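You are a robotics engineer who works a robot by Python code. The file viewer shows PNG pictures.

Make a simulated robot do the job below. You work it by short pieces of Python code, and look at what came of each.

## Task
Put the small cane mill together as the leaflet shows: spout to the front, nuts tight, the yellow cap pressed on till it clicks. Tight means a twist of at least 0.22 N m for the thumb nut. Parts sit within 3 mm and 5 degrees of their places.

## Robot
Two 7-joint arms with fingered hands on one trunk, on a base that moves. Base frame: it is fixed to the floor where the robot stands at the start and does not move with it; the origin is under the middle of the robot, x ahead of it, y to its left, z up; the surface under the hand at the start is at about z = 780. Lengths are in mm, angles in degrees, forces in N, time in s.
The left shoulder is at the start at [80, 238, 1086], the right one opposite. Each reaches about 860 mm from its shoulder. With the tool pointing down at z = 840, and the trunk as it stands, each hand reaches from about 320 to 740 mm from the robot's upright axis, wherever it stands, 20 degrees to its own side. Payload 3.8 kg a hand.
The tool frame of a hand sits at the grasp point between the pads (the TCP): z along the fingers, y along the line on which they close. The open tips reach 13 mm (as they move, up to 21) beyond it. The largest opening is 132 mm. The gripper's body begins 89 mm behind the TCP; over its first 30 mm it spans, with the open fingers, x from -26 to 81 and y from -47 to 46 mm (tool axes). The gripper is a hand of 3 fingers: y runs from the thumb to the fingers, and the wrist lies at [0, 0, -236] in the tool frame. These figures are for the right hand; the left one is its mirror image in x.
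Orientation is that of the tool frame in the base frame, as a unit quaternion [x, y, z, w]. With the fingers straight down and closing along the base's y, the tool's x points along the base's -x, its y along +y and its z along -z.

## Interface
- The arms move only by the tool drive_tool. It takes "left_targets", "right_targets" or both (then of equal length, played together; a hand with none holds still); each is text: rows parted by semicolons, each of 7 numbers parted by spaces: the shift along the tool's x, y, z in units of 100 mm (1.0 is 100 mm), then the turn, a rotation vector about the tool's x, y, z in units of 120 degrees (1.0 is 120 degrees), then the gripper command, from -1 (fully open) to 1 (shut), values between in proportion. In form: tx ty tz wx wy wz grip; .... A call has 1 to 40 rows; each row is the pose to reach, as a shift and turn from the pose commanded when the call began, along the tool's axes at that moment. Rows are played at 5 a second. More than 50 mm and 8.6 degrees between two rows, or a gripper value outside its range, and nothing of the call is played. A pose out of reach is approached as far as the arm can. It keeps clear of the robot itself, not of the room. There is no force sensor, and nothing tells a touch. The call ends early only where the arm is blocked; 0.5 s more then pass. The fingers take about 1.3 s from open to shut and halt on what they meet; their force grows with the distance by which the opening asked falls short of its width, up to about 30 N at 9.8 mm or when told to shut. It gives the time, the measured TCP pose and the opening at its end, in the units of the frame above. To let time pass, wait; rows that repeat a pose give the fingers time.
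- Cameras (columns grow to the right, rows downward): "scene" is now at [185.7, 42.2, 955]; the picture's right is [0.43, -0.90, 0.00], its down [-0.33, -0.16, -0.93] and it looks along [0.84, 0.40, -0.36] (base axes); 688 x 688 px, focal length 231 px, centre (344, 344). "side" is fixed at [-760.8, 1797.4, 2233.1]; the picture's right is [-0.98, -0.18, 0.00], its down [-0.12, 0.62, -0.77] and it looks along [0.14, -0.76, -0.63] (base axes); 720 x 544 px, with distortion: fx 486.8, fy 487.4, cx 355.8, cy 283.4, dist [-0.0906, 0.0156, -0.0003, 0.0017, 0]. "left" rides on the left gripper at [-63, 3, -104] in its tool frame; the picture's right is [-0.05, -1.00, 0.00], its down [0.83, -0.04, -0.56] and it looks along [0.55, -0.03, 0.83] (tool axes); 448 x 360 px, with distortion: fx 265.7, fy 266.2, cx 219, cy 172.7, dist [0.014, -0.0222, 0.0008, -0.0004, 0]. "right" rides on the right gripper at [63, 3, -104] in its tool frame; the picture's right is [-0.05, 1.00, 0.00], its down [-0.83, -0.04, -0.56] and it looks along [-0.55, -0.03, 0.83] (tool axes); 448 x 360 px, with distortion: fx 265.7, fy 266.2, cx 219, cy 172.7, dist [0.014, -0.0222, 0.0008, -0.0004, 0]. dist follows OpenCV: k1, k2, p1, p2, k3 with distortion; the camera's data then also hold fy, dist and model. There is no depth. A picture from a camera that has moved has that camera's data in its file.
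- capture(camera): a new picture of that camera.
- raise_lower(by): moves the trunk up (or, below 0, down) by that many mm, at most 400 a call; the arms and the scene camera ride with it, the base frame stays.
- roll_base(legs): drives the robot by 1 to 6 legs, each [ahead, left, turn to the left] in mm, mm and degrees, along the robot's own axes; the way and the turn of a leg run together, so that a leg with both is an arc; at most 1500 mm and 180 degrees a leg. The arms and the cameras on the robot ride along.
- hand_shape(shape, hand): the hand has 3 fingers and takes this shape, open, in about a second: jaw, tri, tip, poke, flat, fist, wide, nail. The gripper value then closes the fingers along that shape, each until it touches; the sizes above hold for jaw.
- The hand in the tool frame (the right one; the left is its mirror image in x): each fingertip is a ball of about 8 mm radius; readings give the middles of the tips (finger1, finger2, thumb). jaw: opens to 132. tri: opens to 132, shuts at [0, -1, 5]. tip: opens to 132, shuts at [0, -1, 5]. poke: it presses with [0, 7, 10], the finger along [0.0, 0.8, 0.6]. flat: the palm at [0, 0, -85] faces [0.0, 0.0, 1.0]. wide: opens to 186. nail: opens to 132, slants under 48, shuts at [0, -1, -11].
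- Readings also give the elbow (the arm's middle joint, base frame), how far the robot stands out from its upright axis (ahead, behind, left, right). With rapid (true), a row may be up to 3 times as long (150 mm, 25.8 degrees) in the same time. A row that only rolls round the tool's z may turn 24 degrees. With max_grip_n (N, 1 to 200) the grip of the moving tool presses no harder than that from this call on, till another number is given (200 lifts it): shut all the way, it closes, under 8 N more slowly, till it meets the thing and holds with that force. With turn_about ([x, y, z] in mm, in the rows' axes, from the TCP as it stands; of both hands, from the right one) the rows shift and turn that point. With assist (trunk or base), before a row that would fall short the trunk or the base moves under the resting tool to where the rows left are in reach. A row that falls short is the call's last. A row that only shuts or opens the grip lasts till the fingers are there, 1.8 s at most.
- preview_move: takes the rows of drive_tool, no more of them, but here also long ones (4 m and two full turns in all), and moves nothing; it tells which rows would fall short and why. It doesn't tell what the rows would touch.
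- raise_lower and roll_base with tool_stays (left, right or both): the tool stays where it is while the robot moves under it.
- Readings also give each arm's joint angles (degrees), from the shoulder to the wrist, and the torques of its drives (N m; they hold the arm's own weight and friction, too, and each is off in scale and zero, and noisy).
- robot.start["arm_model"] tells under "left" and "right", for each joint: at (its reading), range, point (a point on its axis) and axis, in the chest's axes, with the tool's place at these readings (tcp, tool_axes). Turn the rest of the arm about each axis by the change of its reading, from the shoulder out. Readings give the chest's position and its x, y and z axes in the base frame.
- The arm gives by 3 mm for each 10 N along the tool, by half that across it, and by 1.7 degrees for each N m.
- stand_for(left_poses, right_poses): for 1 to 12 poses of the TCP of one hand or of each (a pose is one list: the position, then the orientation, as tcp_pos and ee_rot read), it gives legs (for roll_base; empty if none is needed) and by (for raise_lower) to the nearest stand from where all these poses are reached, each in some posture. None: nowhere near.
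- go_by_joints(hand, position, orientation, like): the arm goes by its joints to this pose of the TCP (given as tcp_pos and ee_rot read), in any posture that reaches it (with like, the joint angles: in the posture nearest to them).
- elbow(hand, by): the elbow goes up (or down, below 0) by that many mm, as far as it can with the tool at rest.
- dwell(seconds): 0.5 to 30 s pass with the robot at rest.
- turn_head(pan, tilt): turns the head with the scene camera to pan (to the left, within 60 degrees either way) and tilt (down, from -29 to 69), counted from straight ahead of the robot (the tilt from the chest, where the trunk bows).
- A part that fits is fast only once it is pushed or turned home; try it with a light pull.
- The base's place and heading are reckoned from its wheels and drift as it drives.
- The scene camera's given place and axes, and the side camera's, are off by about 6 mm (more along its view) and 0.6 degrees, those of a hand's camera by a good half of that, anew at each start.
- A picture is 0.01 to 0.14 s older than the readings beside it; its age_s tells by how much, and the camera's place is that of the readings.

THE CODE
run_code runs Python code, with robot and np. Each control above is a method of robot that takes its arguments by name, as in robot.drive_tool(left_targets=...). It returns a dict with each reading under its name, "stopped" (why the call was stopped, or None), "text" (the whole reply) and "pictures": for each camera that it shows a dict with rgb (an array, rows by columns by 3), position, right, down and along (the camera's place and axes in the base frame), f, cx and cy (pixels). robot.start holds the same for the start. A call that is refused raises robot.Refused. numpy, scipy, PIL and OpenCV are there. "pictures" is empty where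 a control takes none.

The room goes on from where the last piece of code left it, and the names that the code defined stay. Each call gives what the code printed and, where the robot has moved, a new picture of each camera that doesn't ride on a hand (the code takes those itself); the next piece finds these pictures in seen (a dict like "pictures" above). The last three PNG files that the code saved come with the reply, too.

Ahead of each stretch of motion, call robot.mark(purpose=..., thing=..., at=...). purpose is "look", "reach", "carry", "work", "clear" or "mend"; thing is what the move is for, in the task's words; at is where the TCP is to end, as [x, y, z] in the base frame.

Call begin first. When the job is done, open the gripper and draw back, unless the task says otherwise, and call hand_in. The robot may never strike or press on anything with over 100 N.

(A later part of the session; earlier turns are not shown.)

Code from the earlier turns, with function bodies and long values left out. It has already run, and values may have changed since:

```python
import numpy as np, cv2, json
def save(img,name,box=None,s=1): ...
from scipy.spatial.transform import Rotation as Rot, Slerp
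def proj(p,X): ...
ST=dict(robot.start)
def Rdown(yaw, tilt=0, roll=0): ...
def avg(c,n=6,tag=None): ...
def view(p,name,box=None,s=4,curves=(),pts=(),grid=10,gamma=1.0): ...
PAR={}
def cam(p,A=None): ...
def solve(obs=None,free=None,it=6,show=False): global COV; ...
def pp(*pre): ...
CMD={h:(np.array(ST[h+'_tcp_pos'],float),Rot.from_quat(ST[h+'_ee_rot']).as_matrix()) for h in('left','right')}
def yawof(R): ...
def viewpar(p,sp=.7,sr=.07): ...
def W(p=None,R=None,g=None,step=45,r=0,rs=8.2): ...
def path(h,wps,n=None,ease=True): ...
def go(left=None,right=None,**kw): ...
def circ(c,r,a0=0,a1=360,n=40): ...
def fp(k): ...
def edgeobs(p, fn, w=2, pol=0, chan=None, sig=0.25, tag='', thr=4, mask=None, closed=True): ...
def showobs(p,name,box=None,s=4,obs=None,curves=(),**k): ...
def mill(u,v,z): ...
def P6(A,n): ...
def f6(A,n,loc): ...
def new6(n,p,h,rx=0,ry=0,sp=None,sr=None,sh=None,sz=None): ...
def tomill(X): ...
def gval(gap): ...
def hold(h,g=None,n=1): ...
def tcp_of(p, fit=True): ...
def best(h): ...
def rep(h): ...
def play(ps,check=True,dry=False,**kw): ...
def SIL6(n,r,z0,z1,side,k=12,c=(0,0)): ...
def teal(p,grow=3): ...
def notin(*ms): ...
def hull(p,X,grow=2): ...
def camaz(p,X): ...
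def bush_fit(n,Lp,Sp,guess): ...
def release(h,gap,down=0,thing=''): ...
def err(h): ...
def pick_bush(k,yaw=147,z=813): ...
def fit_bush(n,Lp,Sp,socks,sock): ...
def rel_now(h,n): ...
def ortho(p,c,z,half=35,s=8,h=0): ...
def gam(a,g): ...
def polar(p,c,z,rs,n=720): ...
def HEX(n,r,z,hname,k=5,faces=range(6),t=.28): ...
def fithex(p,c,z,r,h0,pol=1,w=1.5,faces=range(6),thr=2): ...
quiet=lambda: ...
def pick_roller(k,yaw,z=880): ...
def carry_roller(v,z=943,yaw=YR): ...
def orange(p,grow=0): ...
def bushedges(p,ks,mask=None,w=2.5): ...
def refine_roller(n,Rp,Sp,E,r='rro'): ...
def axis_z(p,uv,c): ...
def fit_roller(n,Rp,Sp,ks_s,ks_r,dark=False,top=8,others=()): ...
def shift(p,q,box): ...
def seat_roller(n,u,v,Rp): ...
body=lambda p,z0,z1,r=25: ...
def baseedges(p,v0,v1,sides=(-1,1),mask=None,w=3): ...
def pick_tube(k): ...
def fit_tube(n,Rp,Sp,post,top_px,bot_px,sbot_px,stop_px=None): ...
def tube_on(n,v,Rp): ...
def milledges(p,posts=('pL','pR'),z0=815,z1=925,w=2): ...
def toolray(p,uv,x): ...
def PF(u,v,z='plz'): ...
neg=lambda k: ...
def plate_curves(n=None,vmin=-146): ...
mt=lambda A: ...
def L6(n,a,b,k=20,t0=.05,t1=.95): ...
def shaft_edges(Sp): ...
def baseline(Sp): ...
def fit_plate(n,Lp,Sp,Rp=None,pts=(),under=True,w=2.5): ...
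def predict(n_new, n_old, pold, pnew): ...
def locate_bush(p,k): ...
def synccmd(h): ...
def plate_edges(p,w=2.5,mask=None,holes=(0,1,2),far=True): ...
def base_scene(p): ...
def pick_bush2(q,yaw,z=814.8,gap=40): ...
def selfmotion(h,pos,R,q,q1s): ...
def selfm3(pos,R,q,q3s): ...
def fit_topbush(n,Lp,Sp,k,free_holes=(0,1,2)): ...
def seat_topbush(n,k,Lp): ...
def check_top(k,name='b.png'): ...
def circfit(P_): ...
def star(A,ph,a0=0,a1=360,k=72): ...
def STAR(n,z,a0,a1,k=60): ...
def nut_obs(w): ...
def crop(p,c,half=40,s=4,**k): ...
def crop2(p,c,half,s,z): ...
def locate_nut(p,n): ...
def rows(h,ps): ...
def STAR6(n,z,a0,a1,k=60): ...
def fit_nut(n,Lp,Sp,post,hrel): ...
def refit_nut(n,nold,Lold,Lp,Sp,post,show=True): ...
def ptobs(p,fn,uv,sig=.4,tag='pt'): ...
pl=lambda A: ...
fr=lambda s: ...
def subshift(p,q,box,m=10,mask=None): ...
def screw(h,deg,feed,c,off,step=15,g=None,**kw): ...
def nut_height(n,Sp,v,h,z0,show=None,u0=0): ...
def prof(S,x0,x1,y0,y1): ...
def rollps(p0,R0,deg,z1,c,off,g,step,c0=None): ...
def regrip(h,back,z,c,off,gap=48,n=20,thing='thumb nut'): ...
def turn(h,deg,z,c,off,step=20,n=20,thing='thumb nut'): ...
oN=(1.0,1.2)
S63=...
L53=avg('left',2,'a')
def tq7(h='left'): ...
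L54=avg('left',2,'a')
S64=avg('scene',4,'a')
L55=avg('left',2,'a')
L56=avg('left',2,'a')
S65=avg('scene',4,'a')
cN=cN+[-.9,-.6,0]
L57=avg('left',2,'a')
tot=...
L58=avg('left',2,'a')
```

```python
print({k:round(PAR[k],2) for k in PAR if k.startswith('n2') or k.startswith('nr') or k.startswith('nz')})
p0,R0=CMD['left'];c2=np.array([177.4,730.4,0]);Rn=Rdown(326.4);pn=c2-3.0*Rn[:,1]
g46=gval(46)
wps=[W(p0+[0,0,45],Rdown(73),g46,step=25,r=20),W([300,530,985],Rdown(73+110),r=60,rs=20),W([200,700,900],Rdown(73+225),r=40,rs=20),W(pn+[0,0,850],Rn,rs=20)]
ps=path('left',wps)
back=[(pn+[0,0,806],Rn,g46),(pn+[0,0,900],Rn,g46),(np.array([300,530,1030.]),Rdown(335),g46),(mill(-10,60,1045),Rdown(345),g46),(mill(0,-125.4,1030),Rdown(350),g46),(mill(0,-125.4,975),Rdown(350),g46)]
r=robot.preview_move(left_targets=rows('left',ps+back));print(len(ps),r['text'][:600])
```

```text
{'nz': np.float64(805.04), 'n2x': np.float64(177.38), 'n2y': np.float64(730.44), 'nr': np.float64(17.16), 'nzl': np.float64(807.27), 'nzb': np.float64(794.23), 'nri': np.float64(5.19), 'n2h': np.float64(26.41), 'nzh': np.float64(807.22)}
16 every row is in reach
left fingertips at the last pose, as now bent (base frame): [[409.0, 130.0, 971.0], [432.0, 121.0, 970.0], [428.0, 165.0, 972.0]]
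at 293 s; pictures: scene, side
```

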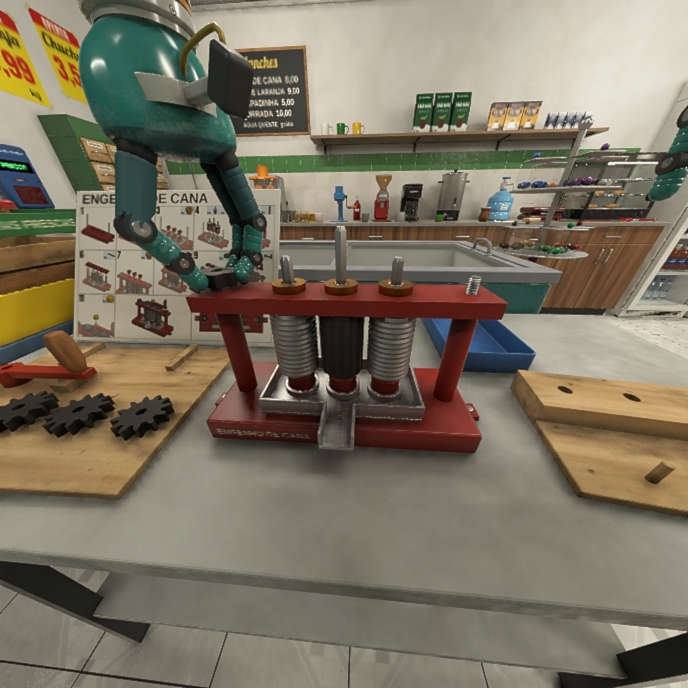

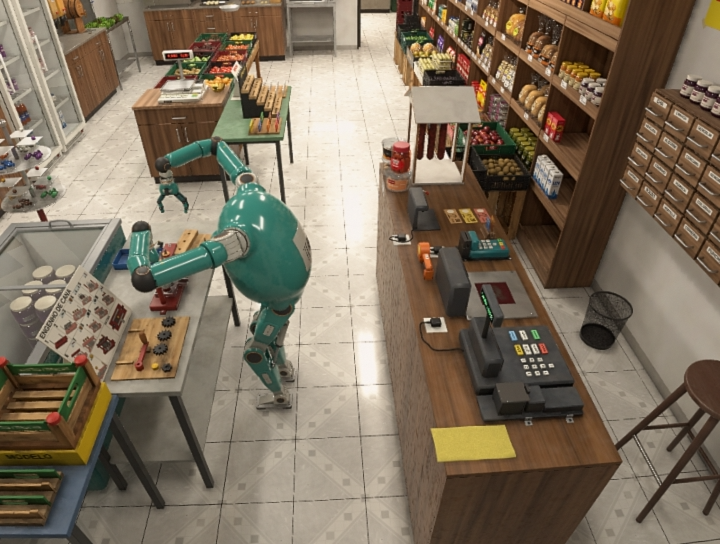

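```python
release('left',48,thing='thumb nut')
robot.mark(purpose='reach',thing='second thumb nut',at=(pn+[0,0,806]).tolist())
go(wps)
L59=avg('left',3,'a');S66=avg('scene',3,'a')
c2n=locate_nut(L59,'n2')
view(cam(L59),'a.png',None,2,curves=[circ(fp('n2'),19.2),circ(fp('n2'),5.2)],grid=40)
view(cam(S66),'b.png',(170,240,270,320),8,gamma=.7)
```

```text
left cmd [362.3 387.9 957.7] yaw 73.0 d [-0.3 -0.3 -0.2] fk [-0.6  0.5  0.2] rot [ 0.1 -0.  -0.1] gap 50.2 q [90, 67, -60, 121, -86, 94, -132] t 295.1
Traceback (most recent call last):
  File "code131", line 3, in <module>
    go(wps)
    ~~^^^^^
  File "code11", line 61, in go
    return play({h:path(h,w[h],n) for h in w},**kw)
  File "code25", line 17, in play
    r=upd(robot.drive_tool(**args,**kw))
          ~~~~~~~~~~~~~~~~^^^^^^^^^^^^^
Refused: row 3 steps farther than a row can; nothing moved
at 295 s; pictures: scene, side
```

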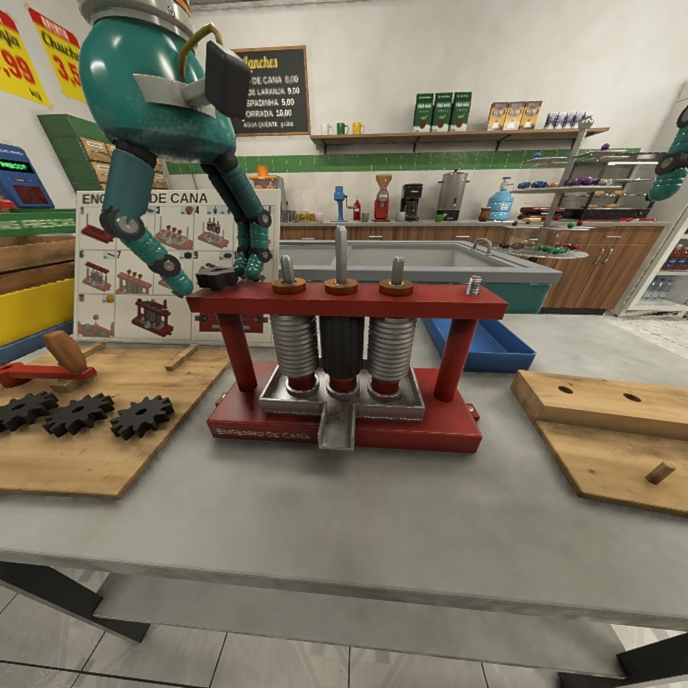

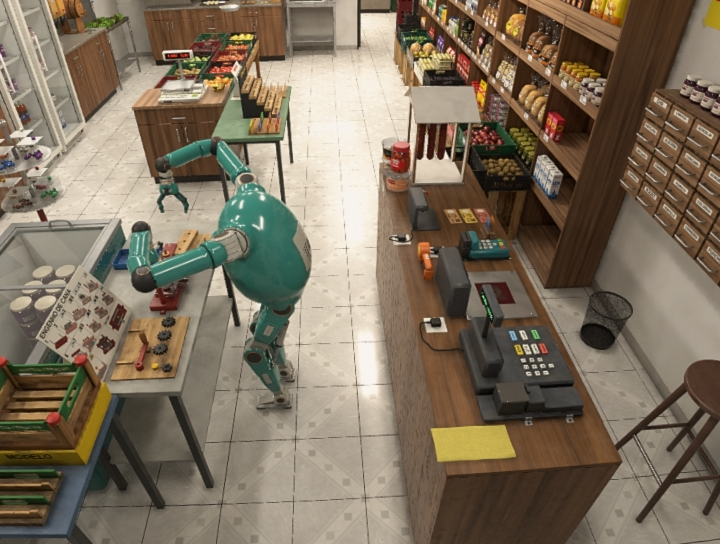

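```python
p0,R0=CMD['left']
Rr=lambda d:R0@Rot.from_euler('z',-d,degrees=True).as_matrix()
wps=[W(p0+[0,0,45],R0,g46,step=25,r=20),W([300,530,985],Rr(110),r=60,rs=20),W([200,700,905],Rr(246),r=30,rs=20),W(pn+[0,0,880],Rr(253.4),rs=20),W(pn+[0,0,850],Rn)]
ps=path('left',wps)
prev=(p0,R0)
for p,R,g in ps:
    print(np.round(np.linalg.norm(p-prev[0]),1),np.degrees(Rot.from_matrix(prev[1].T@R).as_rotvec()).round(2));prev=(p,R)
robot.mark(purpose='reach',thing='second thumb nut',at=(pn+[0,0,806]).tolist())
play({'left':ps})
L59=avg('left',3,'a');S66=avg('scene',3,'a')
c2n=locate_nut(L59,'n2')
view(cam(L59),'a.png',None,2,curves=[circ(fp('n2'),19.2),circ(fp('n2'),5.2)],grid=40)
view(cam(S66),'b.png',(170,240,270,320),8,gamma=.7)
```

```text
12.2 [-0.  0. -0.]
24.2 [0. 0. 0.]
21.5 [  0.    -0.   -16.23]
27.7 [  0.    -0.   -19.53]
27.7 [ -0.    -0.   -19.53]
27.7 [  0.     0.   -19.53]
27.6 [  0.     0.   -19.53]
28.0 [  0.    -0.   -19.53]
30.2 [  0.     0.   -19.53]
30.5 [  0.    -0.   -19.53]
30.6 [  0.     0.   -19.53]
30.6 [  0.    -0.   -19.53]
30.6 [  0.     0.   -19.53]
30.6 [  0.     0.   -19.53]
33.6 [ -0.   -0.  -16.6]
40.7 [-0.05 -0.2  -5.74]
22.0 [-0.11 -0.54  0.  ]
Traceback (most recent call last):
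  File "code132", line 9, in <module>
    play({'left':ps})
    ~~~~^^^^^^^^^^^^^
  File "code25", line 17, in play
    r=upd(robot.drive_tool(**args,**kw))
          ~~~~~~~~~~~~~~~~^^^^^^^^^^^^^
Refused: row 3 steps farther than a row can; nothing moved
at 295 s; pictures: scene, side
```

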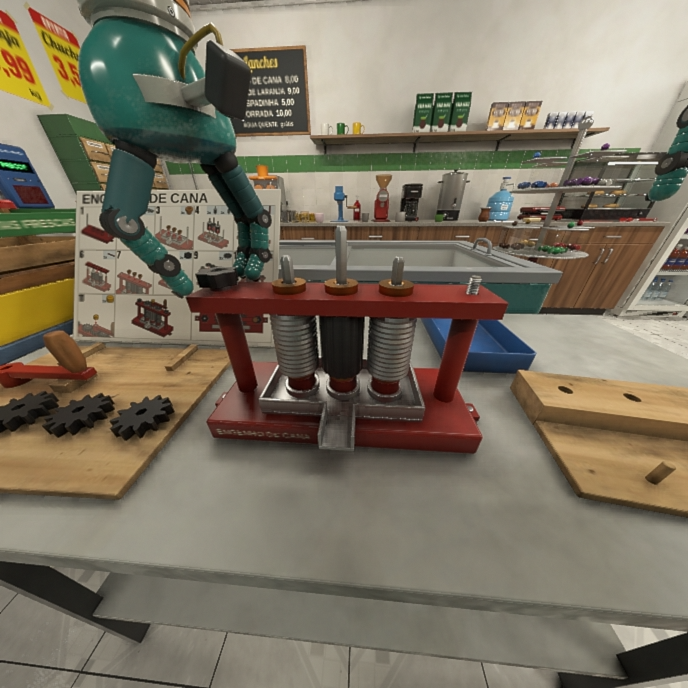

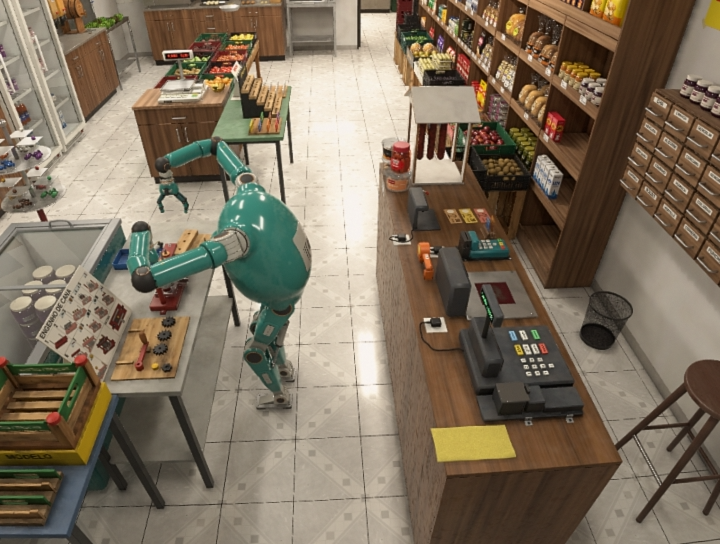

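```python
p0,R0=CMD['left'];Rn=Rdown(206.4);pn=c2-3.0*Rn[:,1]
wps=[W(p0+[0,0,45],Rdown(73+8),g46,step=25,r=20),W([300,530,985],Rdown(73+62),r=60),W([195,705,905],Rdown(73+122),r=40),W(pn+[0,0,850],Rn)]
ps=path('left',wps)
back=[(pn+[0,0,806],Rn,g46),(pn+[0,0,900],Rdown(215),g46),(np.array([300,530,1030.]),Rdown(270),g46),(mill(-10,60,1045),Rdown(320),g46),(mill(0,-125.4,1030),Rdown(352),g46),(mill(0,-125.4,975),Rdown(352),g46)]
r=robot.preview_move(left_targets=rows('left',ps+back));print(len(ps),r['text'][:300])
assert 'every row is in reach' in r['text']
robot.mark(purpose='reach',thing='second thumb nut',at=(pn+[0,0,806]).tolist())
play({'left':ps})
L59=avg('left',3,'a');S66=avg('scene',3,'a')
c2n=locate_nut(L59,'n2')
view(cam(L59),'a.png',None,2,curves=[circ(fp('n2'),19.2),circ(fp('n2'),5.2)],grid=40)
view(cam(S66),'b.png',(170,240,270,320),8,gamma=.7)
```

```text
18 every row is in reach
left fingertips at the last pose, as now bent (base frame): [[408.0, 115.0, 970.0], [431.0, 111.0, 970.0], [429.0, 179.0, 971.0]]
left cmd [178.7 727.7 850. ] yaw 206.4 d [-1.7  2.6 -1.1] fk [-3.3  1.5 -1.3] rot [-0.1 -0.1 -0.2] gap 47.5 q [59, 120, -80, 115, -76, 50, -67] t 299.3
n2 [178.82 730.63 807.27] 26.00038896015892 was [177.38 730.44 807.27]
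at 299 s; pictures: scene, side, a.png, b.png
```

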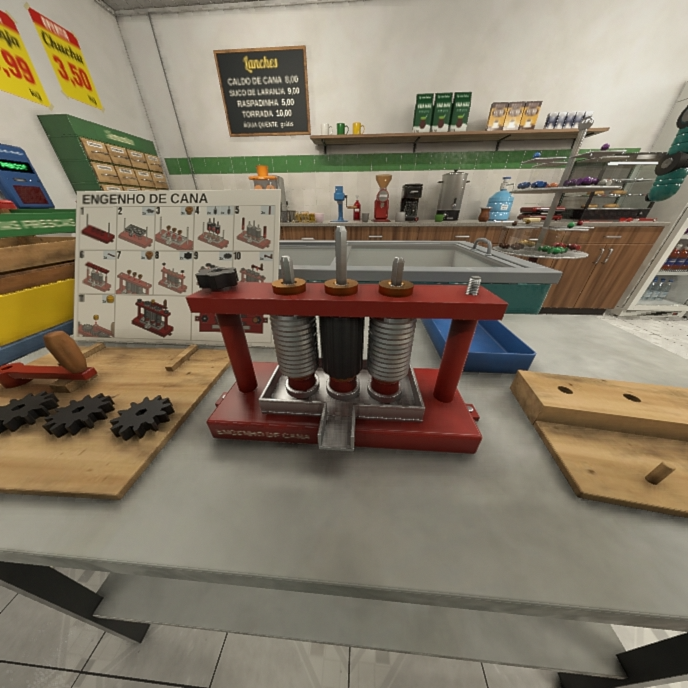

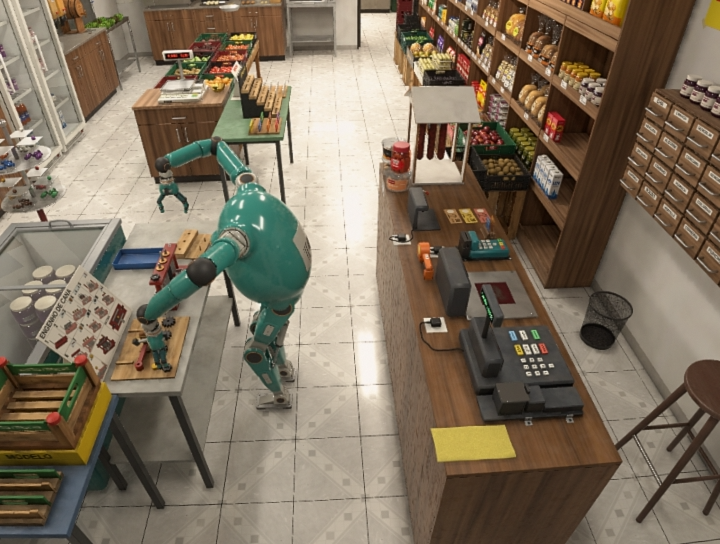

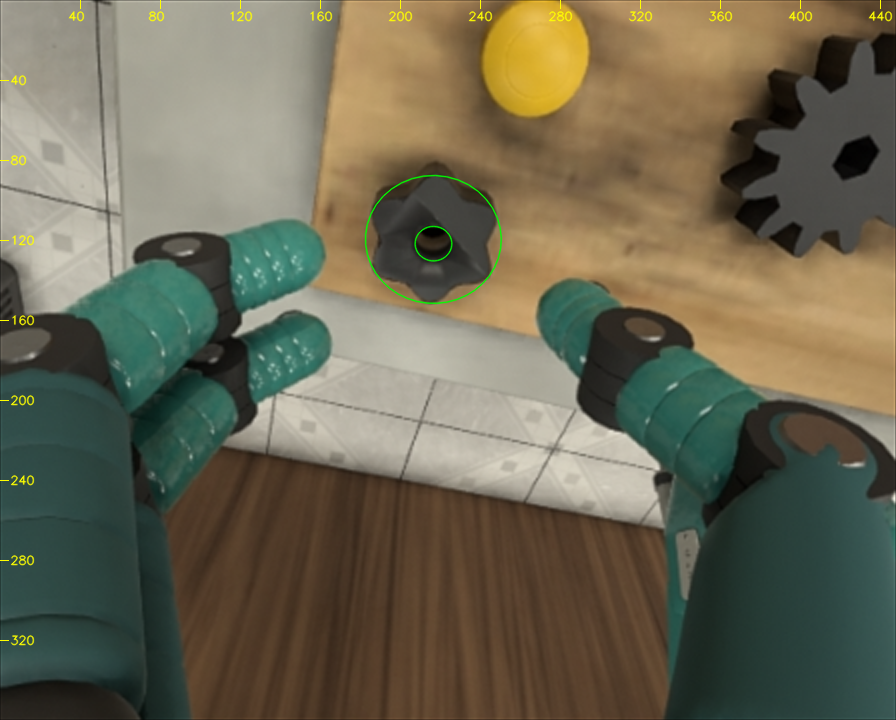

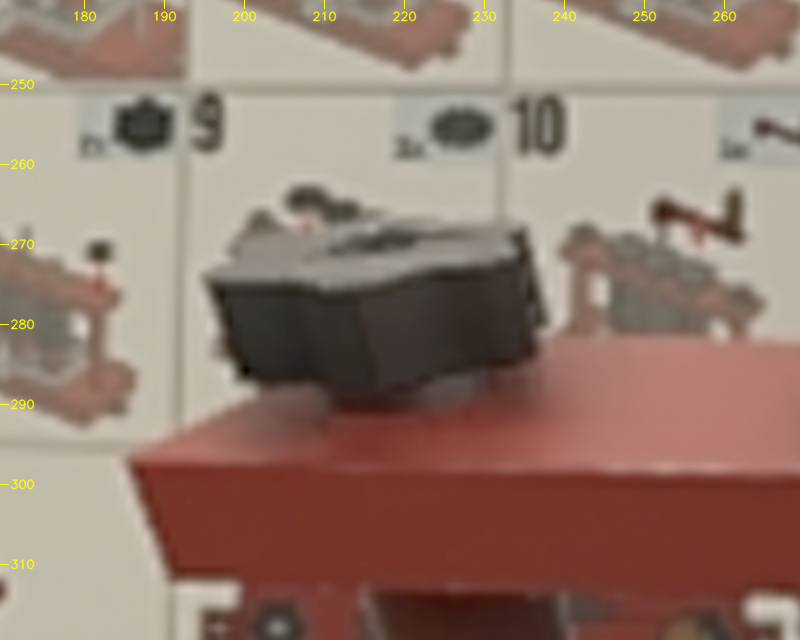

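```python
Rn=Rdown(206.0);pn=np.array([178.6,730.4,0])-2.5*Rn[:,1]
robot.mark(purpose='reach',thing='second thumb nut',at=(pn+[0,0,805.5]).tolist())
ps=path('left',[W(pn+[0,0,825],Rn,step=20),W(pn+[0,0,805.5],Rn,step=10)])
ps.append((ps[-1][0],Rn,1.))
play({'left':ps},max_grip_n=20)
L60=avg('left',3,'a')
view(cam(L60),'a.png',(130,70,310,230),5,gamma=.7)
```

```text
left cmd [179.7 728.2 805.5] yaw 206.0 d [-2.   0.1 -0.1] fk [-2.4  0.7 -0.9] rot [ 0.  -0.1  0.2] gap 28.3 q [56, 115, -82, 112, -81, 44, -64] t 301.6
at 302 s; pictures: scene, side, a.png
```

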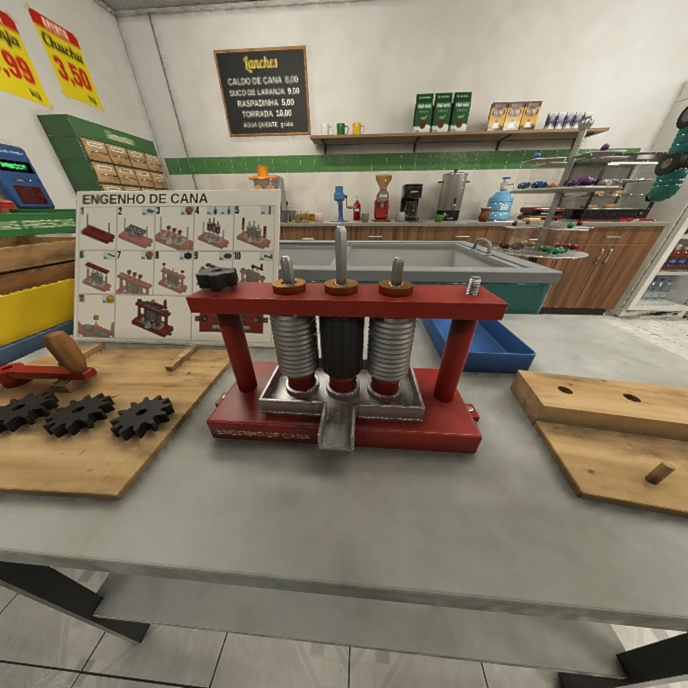

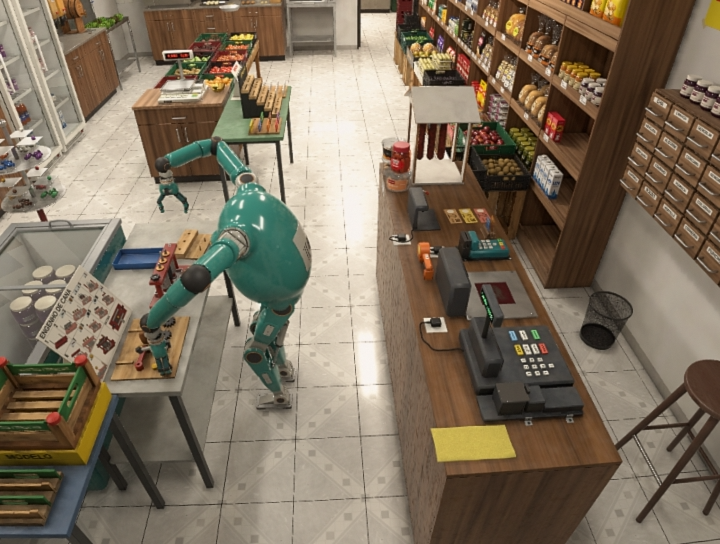

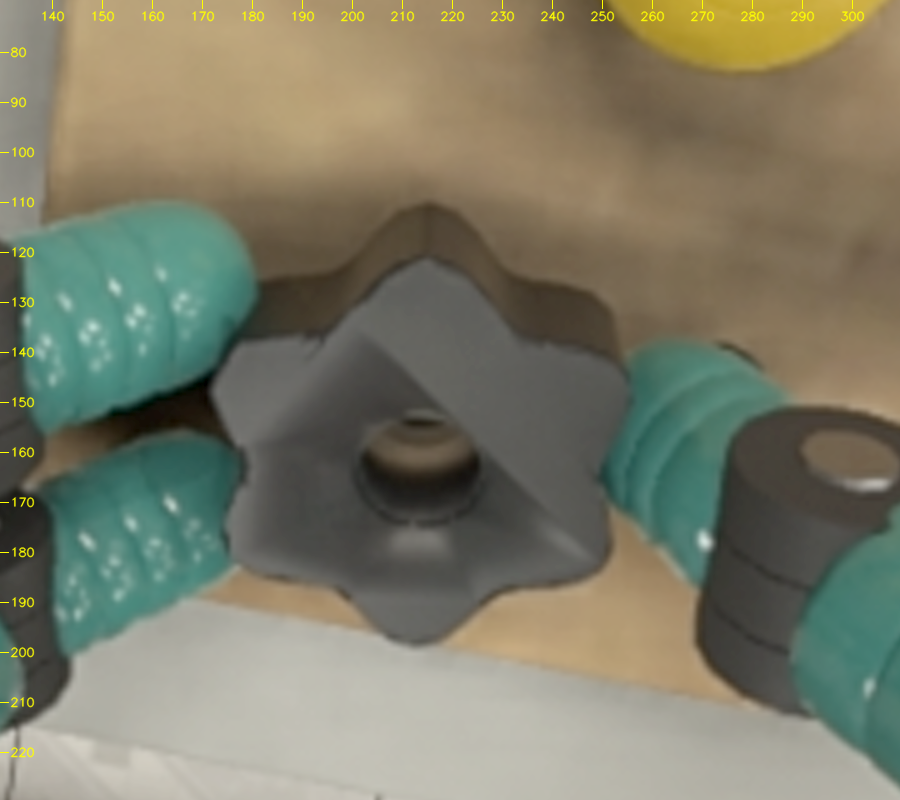

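```python
p0,R0=CMD['left'];Rp=Rdown(352);pR=mill(0,-125.4,0)-Rp@[-.3,1.5,0]+[-1.0,0,0]
wps=[W(p0+[0,0,25],R0,step=15),W(p0+[15,-20,105],Rdown(222),r=50),W([300,530,1025],Rdown(268),r=80),W(mill(-15,40,1040),Rdown(318),r=60),W(pR+[0,0,1030],Rdown(349),r=30),W(pR+[0,0,990],Rp,step=25),W(pR+[0,0,978],Rp,step=10)]
robot.mark(purpose='carry',thing='second thumb nut',at=(pR+[0,0,963]).tolist())
go(wps,max_grip_n=20)
L61=avg('left',3,'a');S67=avg('scene',4,'a');R49=avg('right',3,'a')
u2,v2=proj(cam(S67),mill(0,-125.4,960))[0].astype(int)
save(np.hstack([view(cam(L61),None,(110,10,330,230),3,gamma=.7,curves=plate_curves('PL')),view(cam(S67),None,(u2-40,v2-40,u2+42,v2+42),8.05,gamma=.7)[:660]]),'a.png')
view(cam(R49),'b.png',(160,150,320,330),5,gamma=.7)
```

```text
left cmd [423.7 146.7 978. ] yaw 352.0 d [-1.7  0.9 -1.1] fk [-1.9 -0.4 -1.3] rot [ 0.1  0.1 -0.1] gap 28.3 q [110, 26, -71, 88, -84, 93, 158] t 306.5
at 307 s; pictures: scene, side, a.png, b.png
```

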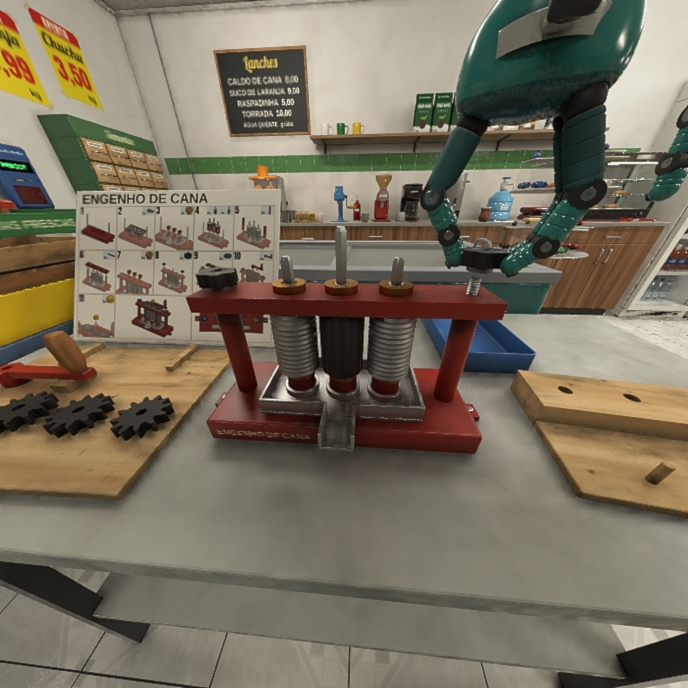

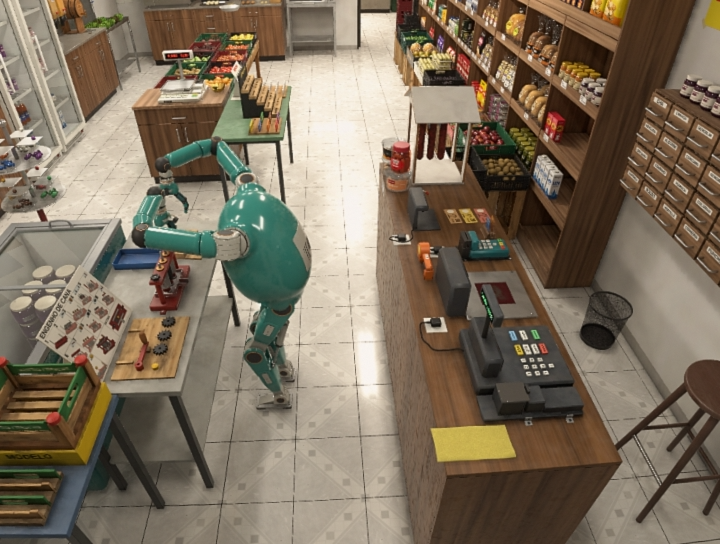

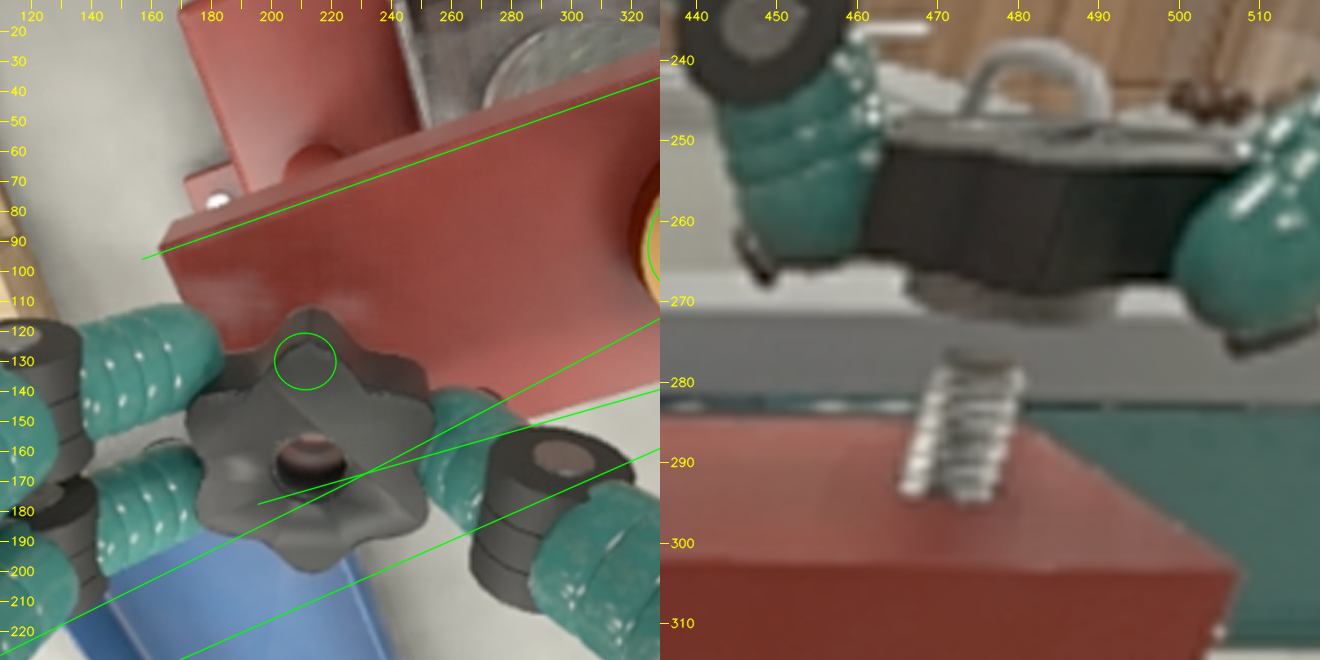

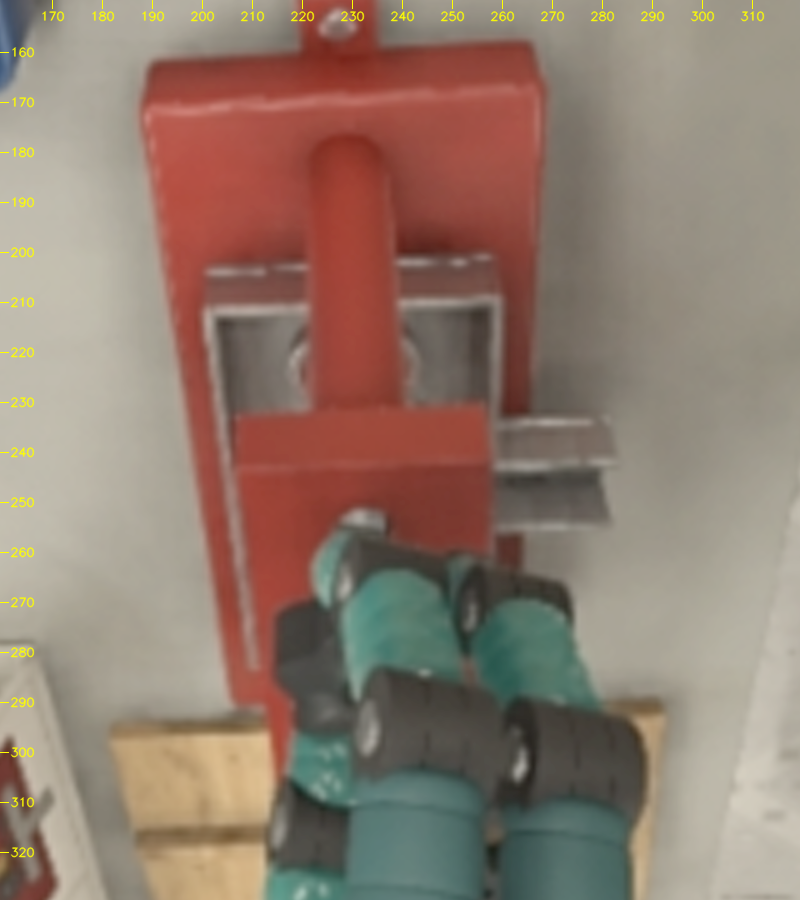

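```python
def fit_nut2(n,Lp,Sp,s,hrel,corner):
    viewpar(Lp,2.5);viewpar(Sp,2,.2);tl=teal(Lp,3);ts=teal(Sp,2);pl=lambda A:s*A['Pl'];vl='v%d_'%Lp['id']
    E0=ptobs(Lp,lambda A,o=None:f6(A,'PL',[[-A['Pw'],s*A['Pl'],0]]),corner,.6)
    with quiet(): solve(E0,lambda k:k in(vl+'0',vl+'1'))
    p,R=tcp_of(Lp,True);new6(n,p+R@[-.5,2,-3],yawof(R)+hrel,sr=1.5,sz=2.5)
    az=camaz(Lp,P6(PAR,n))-PAR[n+'h'];azs=camaz(Sp,P6(PAR,n))-PAR[n+'h']
    def nut_e(w): return edgeobs(Lp,STAR6(n,0,az+95,az+265),w,1,tag='far',mask=notin(tl),thr=8)+edgeobs(Lp,STAR6(n,-13,az-50,az+50,40),w,1,chan=[1,0,0],tag='near',mask=notin(tl),thr=6,sig=.4)
    with quiet(): solve(nut_e(5),lambda k:k in(n+'x',n+'y',n+'h'))
    Es=plate_edges(Sp,3,notin(ts),holes=())+base_scene(Sp)
    with quiet(): solve(Es,lambda k:k.startswith('v%d_'%Sp['id']))
    E=nut_e(2)+edgeobs(Sp,STAR6(n,-13,azs-75,azs+75,40),2.5,1,tag='near',mask=notin(ts),thr=8,sig=.4)+edgeobs(Sp,STAR6(n,0,azs-60,azs+60,40),2,-1,tag='neartop',mask=notin(ts),thr=8,sig=.5)
    E+=plate_edges(Sp,1.5,notin(ts),holes=())+base_scene(Sp)
    hb=hull(Lp,np.r_[f6(PAR,n,circ([0,0,0],20)),f6(PAR,n,circ([0,0,-13],20))],3);m=notin(teal(Lp,4),hb)
    E+=edgeobs(Lp,L6('PL',(neg('Pw'),s*40,0),(neg('Pw'),pl,0),40),2,closed=False,tag='front',mask=m,thr=4)+edgeobs(Lp,L6('PL',(neg('Pw'),s*40,mt),(neg('Pw'),pl,mt),40),2,closed=False,tag='front low',mask=m,thr=4)
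    E+=edgeobs(Lp,L6('PL',('Pw',s*60,0),('Pw',pl,0),30),3,closed=False,tag='back',mask=m,chan=[1,-1,0],thr=8)
    E+=edgeobs(Lp,L6('PL',(neg('Pw'),pl,0),('Pw',pl,0),40),2,closed=False,tag='end',mask=m,chan=[1,-1,0],thr=8)+E0
    fr=lambda k:k.startswith((n,vl,'v%d_'%Sp['id']))
    solve(E,fr);pp(n,vl);print(tomill(f6(PAR,n,[[0,0,0],[0,0,-19]])),'post',s*PAR['mp'])
    u,v=proj(cam(Sp),P6(PAR,n))[0].astype(int)
    b=showobs(Lp,None,(120,20,340,240),2.7,obs=E,gamma=.7);c=showobs(Sp,None,(u-40,v-12,u+40,v+62),8.03,obs=E,gamma=.7,curves=[f6(PAR,n,circ([0,0,-19],10)),circ(mill(0,s*125.4,956.1),4.8),circ(mill(0,s*125.4,942.3),4.8)])
    save(np.hstack([b[:594],c[:594]]),'a.png');return E
E=fit_nut2('M1',L61,S67,-1,0,[162,92.5])
p,R=tcp_of(L61,True);print('in tool',R.T@(P6(PAR,'M1')-p))
```

```text
median abs px 0.17
v173_0=-2.62(0.20)  v173_1=2.30(0.19)  v173_2=0.42(0.20)  v173_3=0.04(0.07)  v173_4=-0.02(0.07)  v173_5=-0.01(0.05)  M1x=424.34(0.24)  M1y=143.92(0.15)  M1z=981.83(0.24)  M1h=354.96(0.56)  M1rx=0.41(0.66)  M1ry=-0.86(0.82)
[[  -0.17 -126.69  981.83]
 [   0.14 -126.65  962.83]] post -125.40318326854026
in tool [-0.15  1.82 -3.45]
at 307 s; pictures: a.png
```

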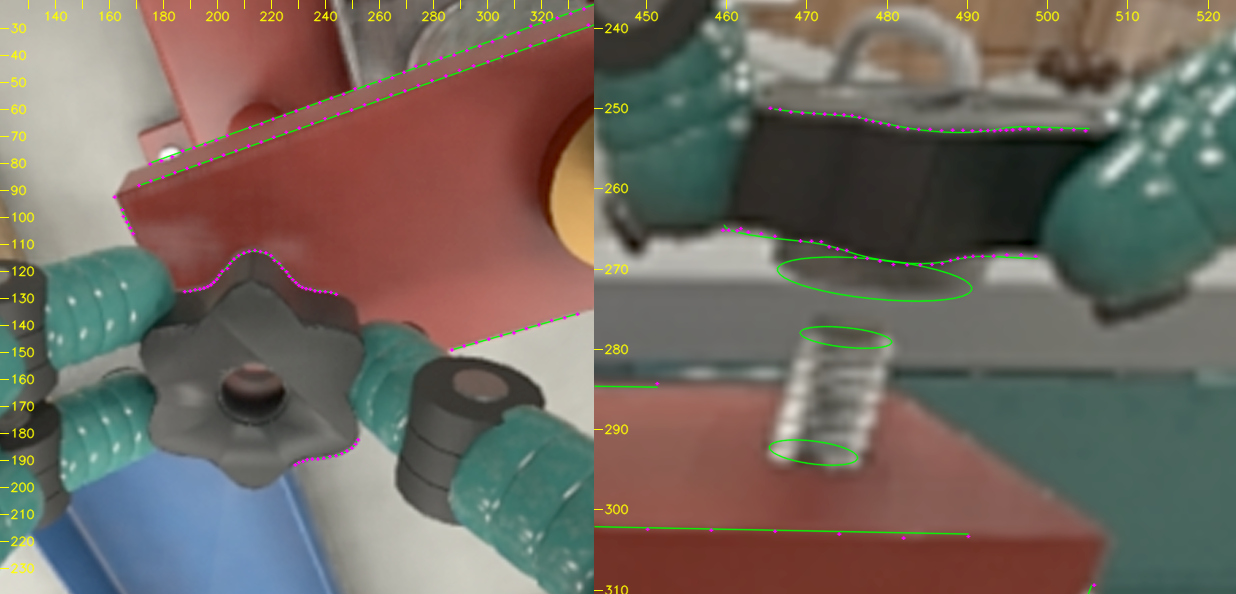

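```python
p0,R0=CMD['left'];d=mill(-.5,1.2,0)-mill(0,0,0)
robot.mark(purpose='carry',thing='second thumb nut',at=(p0+d-[0,0,17]).tolist())
play({'left':[(p0+d-[0,0,z],R0,1.) for z in(3,5.5,7.5,9.5)]},max_grip_n=20)
L62=avg('left',3,'a');S68=avg('scene',4,'a')
sl=subshift(L61,L62,(195,135,240,195));sn=subshift(S67,S68,(465,246,500,272),14);sp=subshift(S67,S68,(490,290,512,315))
print('nut in hand cam',sl,'scene nut',sn,'plate',sp)
save(np.hstack([view(cam(S),None,(u2-35,v2-35,u2+35,v2+35),8,gamma=.7) for S in(S67,S68)]),'a.png')
if abs(sl[1])<1.0 and sn[1]-sp[1]>8:
    p0,R0=CMD['left']
    play({'left':[(p0-[0,0,z],R0,1.) for z in(3,6,8.3)]},max_grip_n=20)
    L63=avg('left',3,'a');S69=avg('scene',4,'a')
    print('nut in hand cam',subshift(L62,L63,(195,135,240,195)),'scene nut',subshift(S68,S69,(462,257,497,282),14),'plate',subshift(S68,S69,(490,290,512,315)))
    save(np.hstack([view(cam(S),None,(u2-35,v2-35,u2+35,v2+35),8,gamma=.7) for S in(S68,S69)]),'a.png')
```

```text
left cmd [422.9 147.7 968.5] yaw 352.0 d [1.  0.5 0.7] fk [-1.2  0.5  0. ] rot [ 0.   0.1 -0.1] gap 28.3 q [110, 26, -72, 89, -85, 92, 158] t 307.5
nut in hand cam [-0.13  0.04  0.99] scene nut [-5.04  9.98  0.89] plate [0.01 0.08 0.96]
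left cmd [422.9 147.7 960.2] yaw 352.0 d [-0.7 -0.1  1.4] fk [-1.3  0.2  0.5] rot [-0.1  0.1 -0.3] gap 28.6 q [109, 26, -72, 89, -86, 92, 158] t 308.4
nut in hand cam [-0.1   0.53  0.87] scene nut [-1.56  8.01  0.94] plate [0.1  0.29 0.78]
at 308 s; pictures: scene, side, a.png
```

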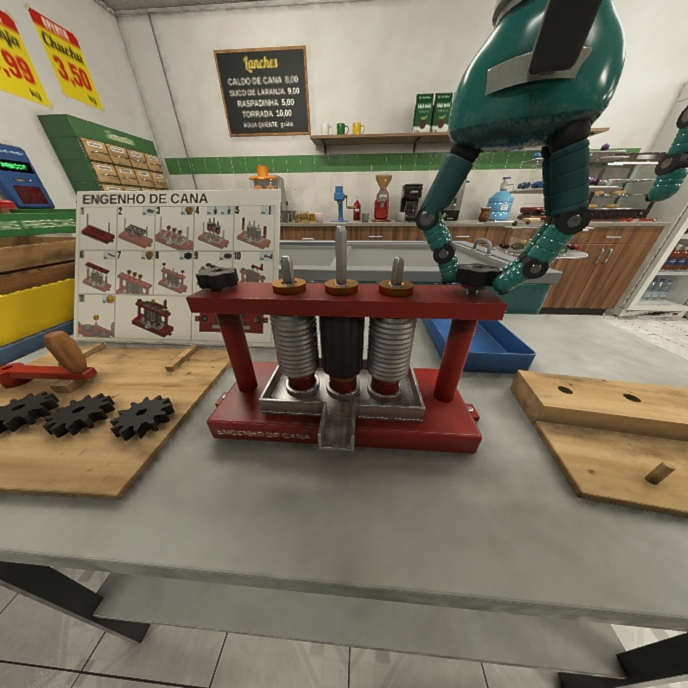

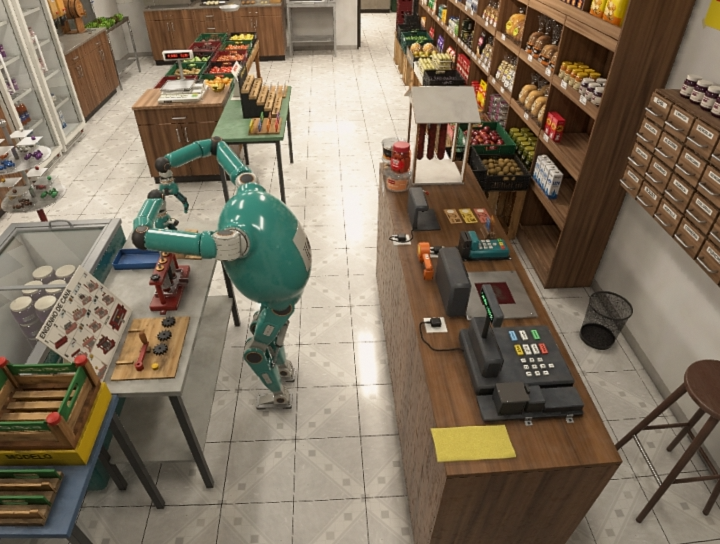

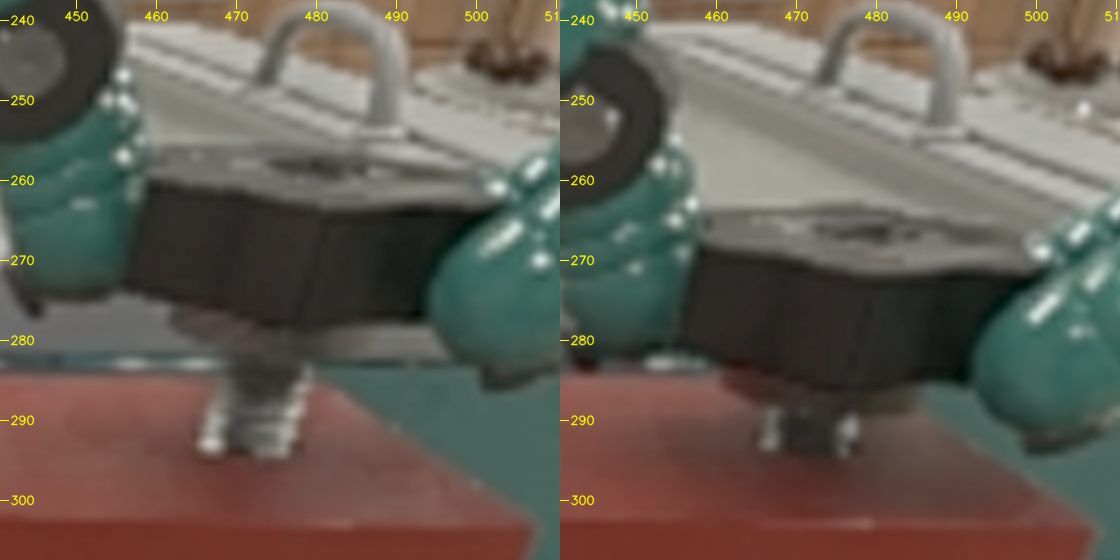

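```python
p0,R0=CMD['left'];oR=(0.6,1.2);cR=p0+R0@[oR[0],oR[1],0]+[-.4,0,0]
ps=[(p0-[0,0,.8],R0,1.)];ps+=rollps(ps[0][0],R0,320,958.0,cR,oR,1.,20)
robot.mark(purpose='work',thing='second thumb nut',at=ps[-1][0].tolist())
play({'left':ps},max_grip_n=20);print(np.array(ST['left_joint torques']))
L64=avg('left',2,'a');S70=avg('scene',4,'a')
print('scene nut',subshift(S69,S70,(463,263,490,288)),'plate',subshift(S69,S70,(490,296,512,320)),'bush',subshift(S69,S70,(375,275,418,298)))
save(np.hstack([view(cam(S),None,(u2-35,v2-35,u2+35,v2+35),8,gamma=.6) for S in(S69,S70)]),'a.png')
save(np.hstack([view(cam(L),None,(150,70,290,230),4,gamma=.7) for L in(L63,L64)]),'b.png')
```

```text
left cmd [421.8 147.1 958. ] yaw 32.0 d [-0.2 -0.9  1.4] fk [-0.7  0.5  1.3] rot [ 0.  -0.1  0. ] gap 28.2 q [106, 25, -69, 89, -89, 94, -161] t 312.2
[12.8   4.73  5.16 -0.05 -0.07  0.66 -0.1 ]
scene nut [2.34 1.36 0.83] plate [-0.35 -0.1   0.98] bush [-0.23 -0.07  0.98]
at 312 s; pictures: scene, side, a.png, b.png
```

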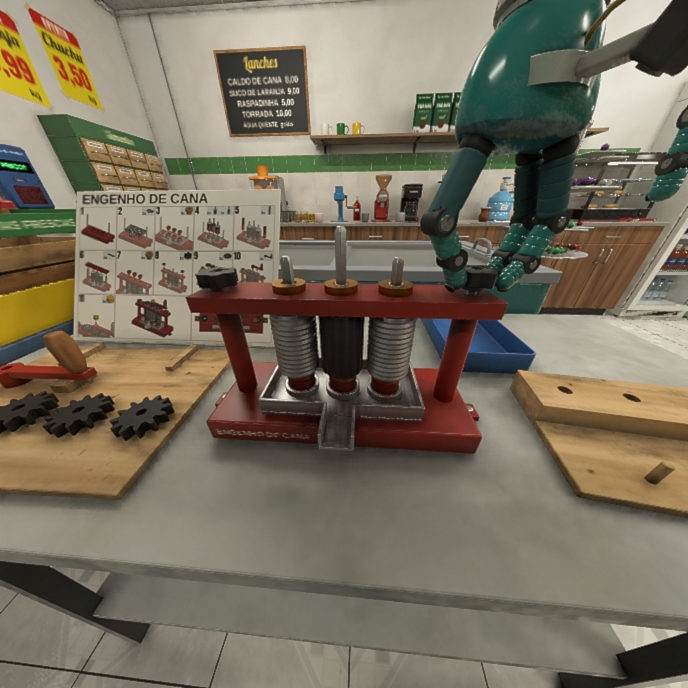

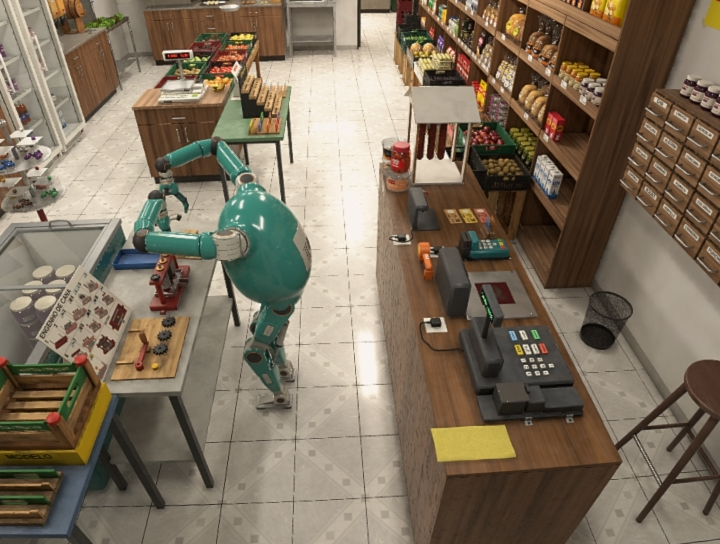

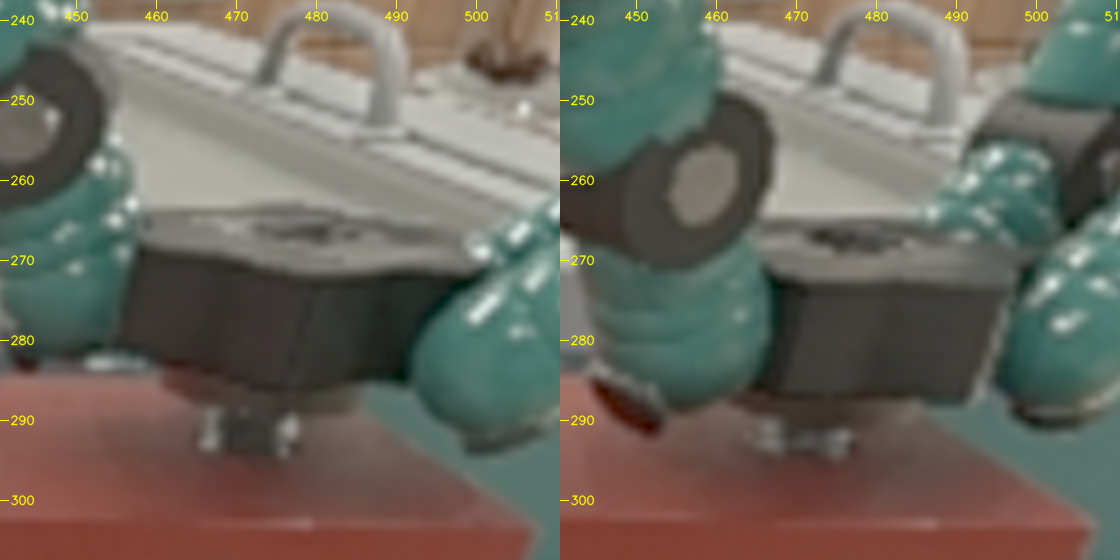

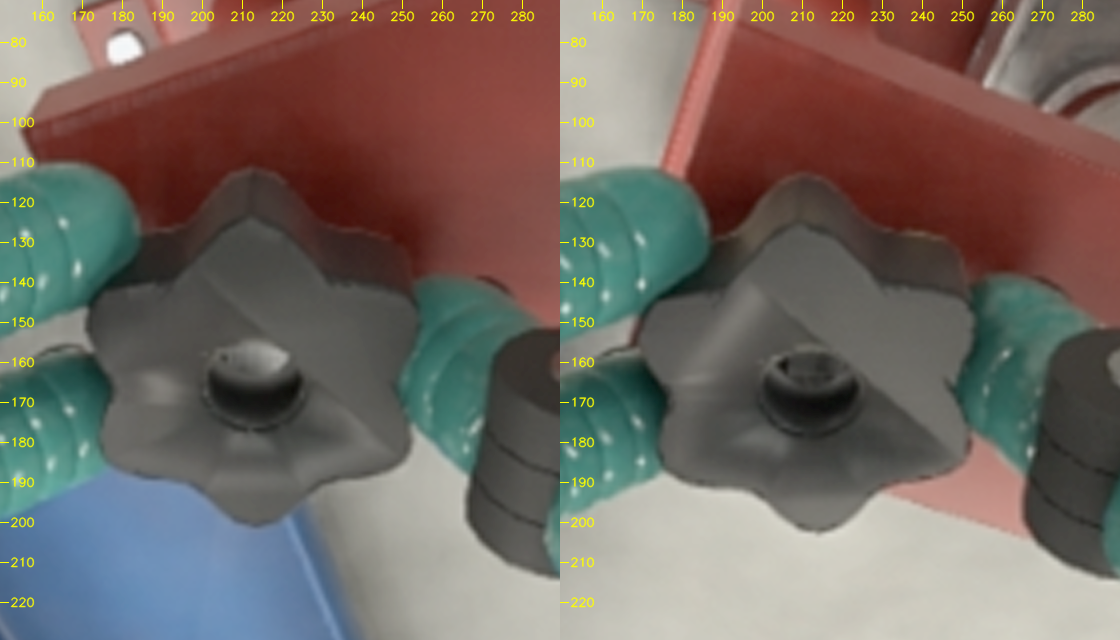

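```python
cR=cR+[-.2,0,0];oR=(0.7,1.4);Sprev=S70;ims=[]
for k,(za,zb) in enumerate(((960.8,959.2),(959.8,958.3),(958.8,957.5))):
    regrip('left',304,za,cR,oR,thing='second thumb nut')
    if abs(ST['left_finger_gap']-27.8)>2.5: print('odd gap');break
    turn('left',304,zb,cR,oR,step=22,thing='second thumb nut')
    Sn=avg('scene',3,'a');print('nut',subshift(Sprev,Sn,(469,263,492,290)),'bush',subshift(Sprev,Sn,(375,275,418,298)));Sprev=Sn
    ims.append(view(cam(Sn),None,(u2-30,v2-25,u2+30,v2+35),6,gamma=.6))
    if abs(tq7())>.2: break
S71=Sn;L65=avg('left',2,'a');save(np.hstack(ims),'a.png');view(cam(L65),'b.png',(150,70,290,230),4,gamma=.7)
```

```text
left cmd [422.7 148.  960.8] yaw 336.0 d [-0.3 -0.8  0.4] fk [-0.5  0.7 -0.4] rot [0.  0.1 0.2] gap 30.4 q [109, 26, -73, 89, -86, 91, 143] t 317.7
odd gap
Traceback (most recent call last):
  File "code139", line 9, in <module>
    S71=Sn;L65=avg('left',2,'a');save(np.hstack(ims),'a.png');view(cam(L65),'b.png',(150,70,290,230),4,gamma=.7)
        ^^
NameError: name 'Sn' is not defined
at 318 s; pictures: scene, side
```

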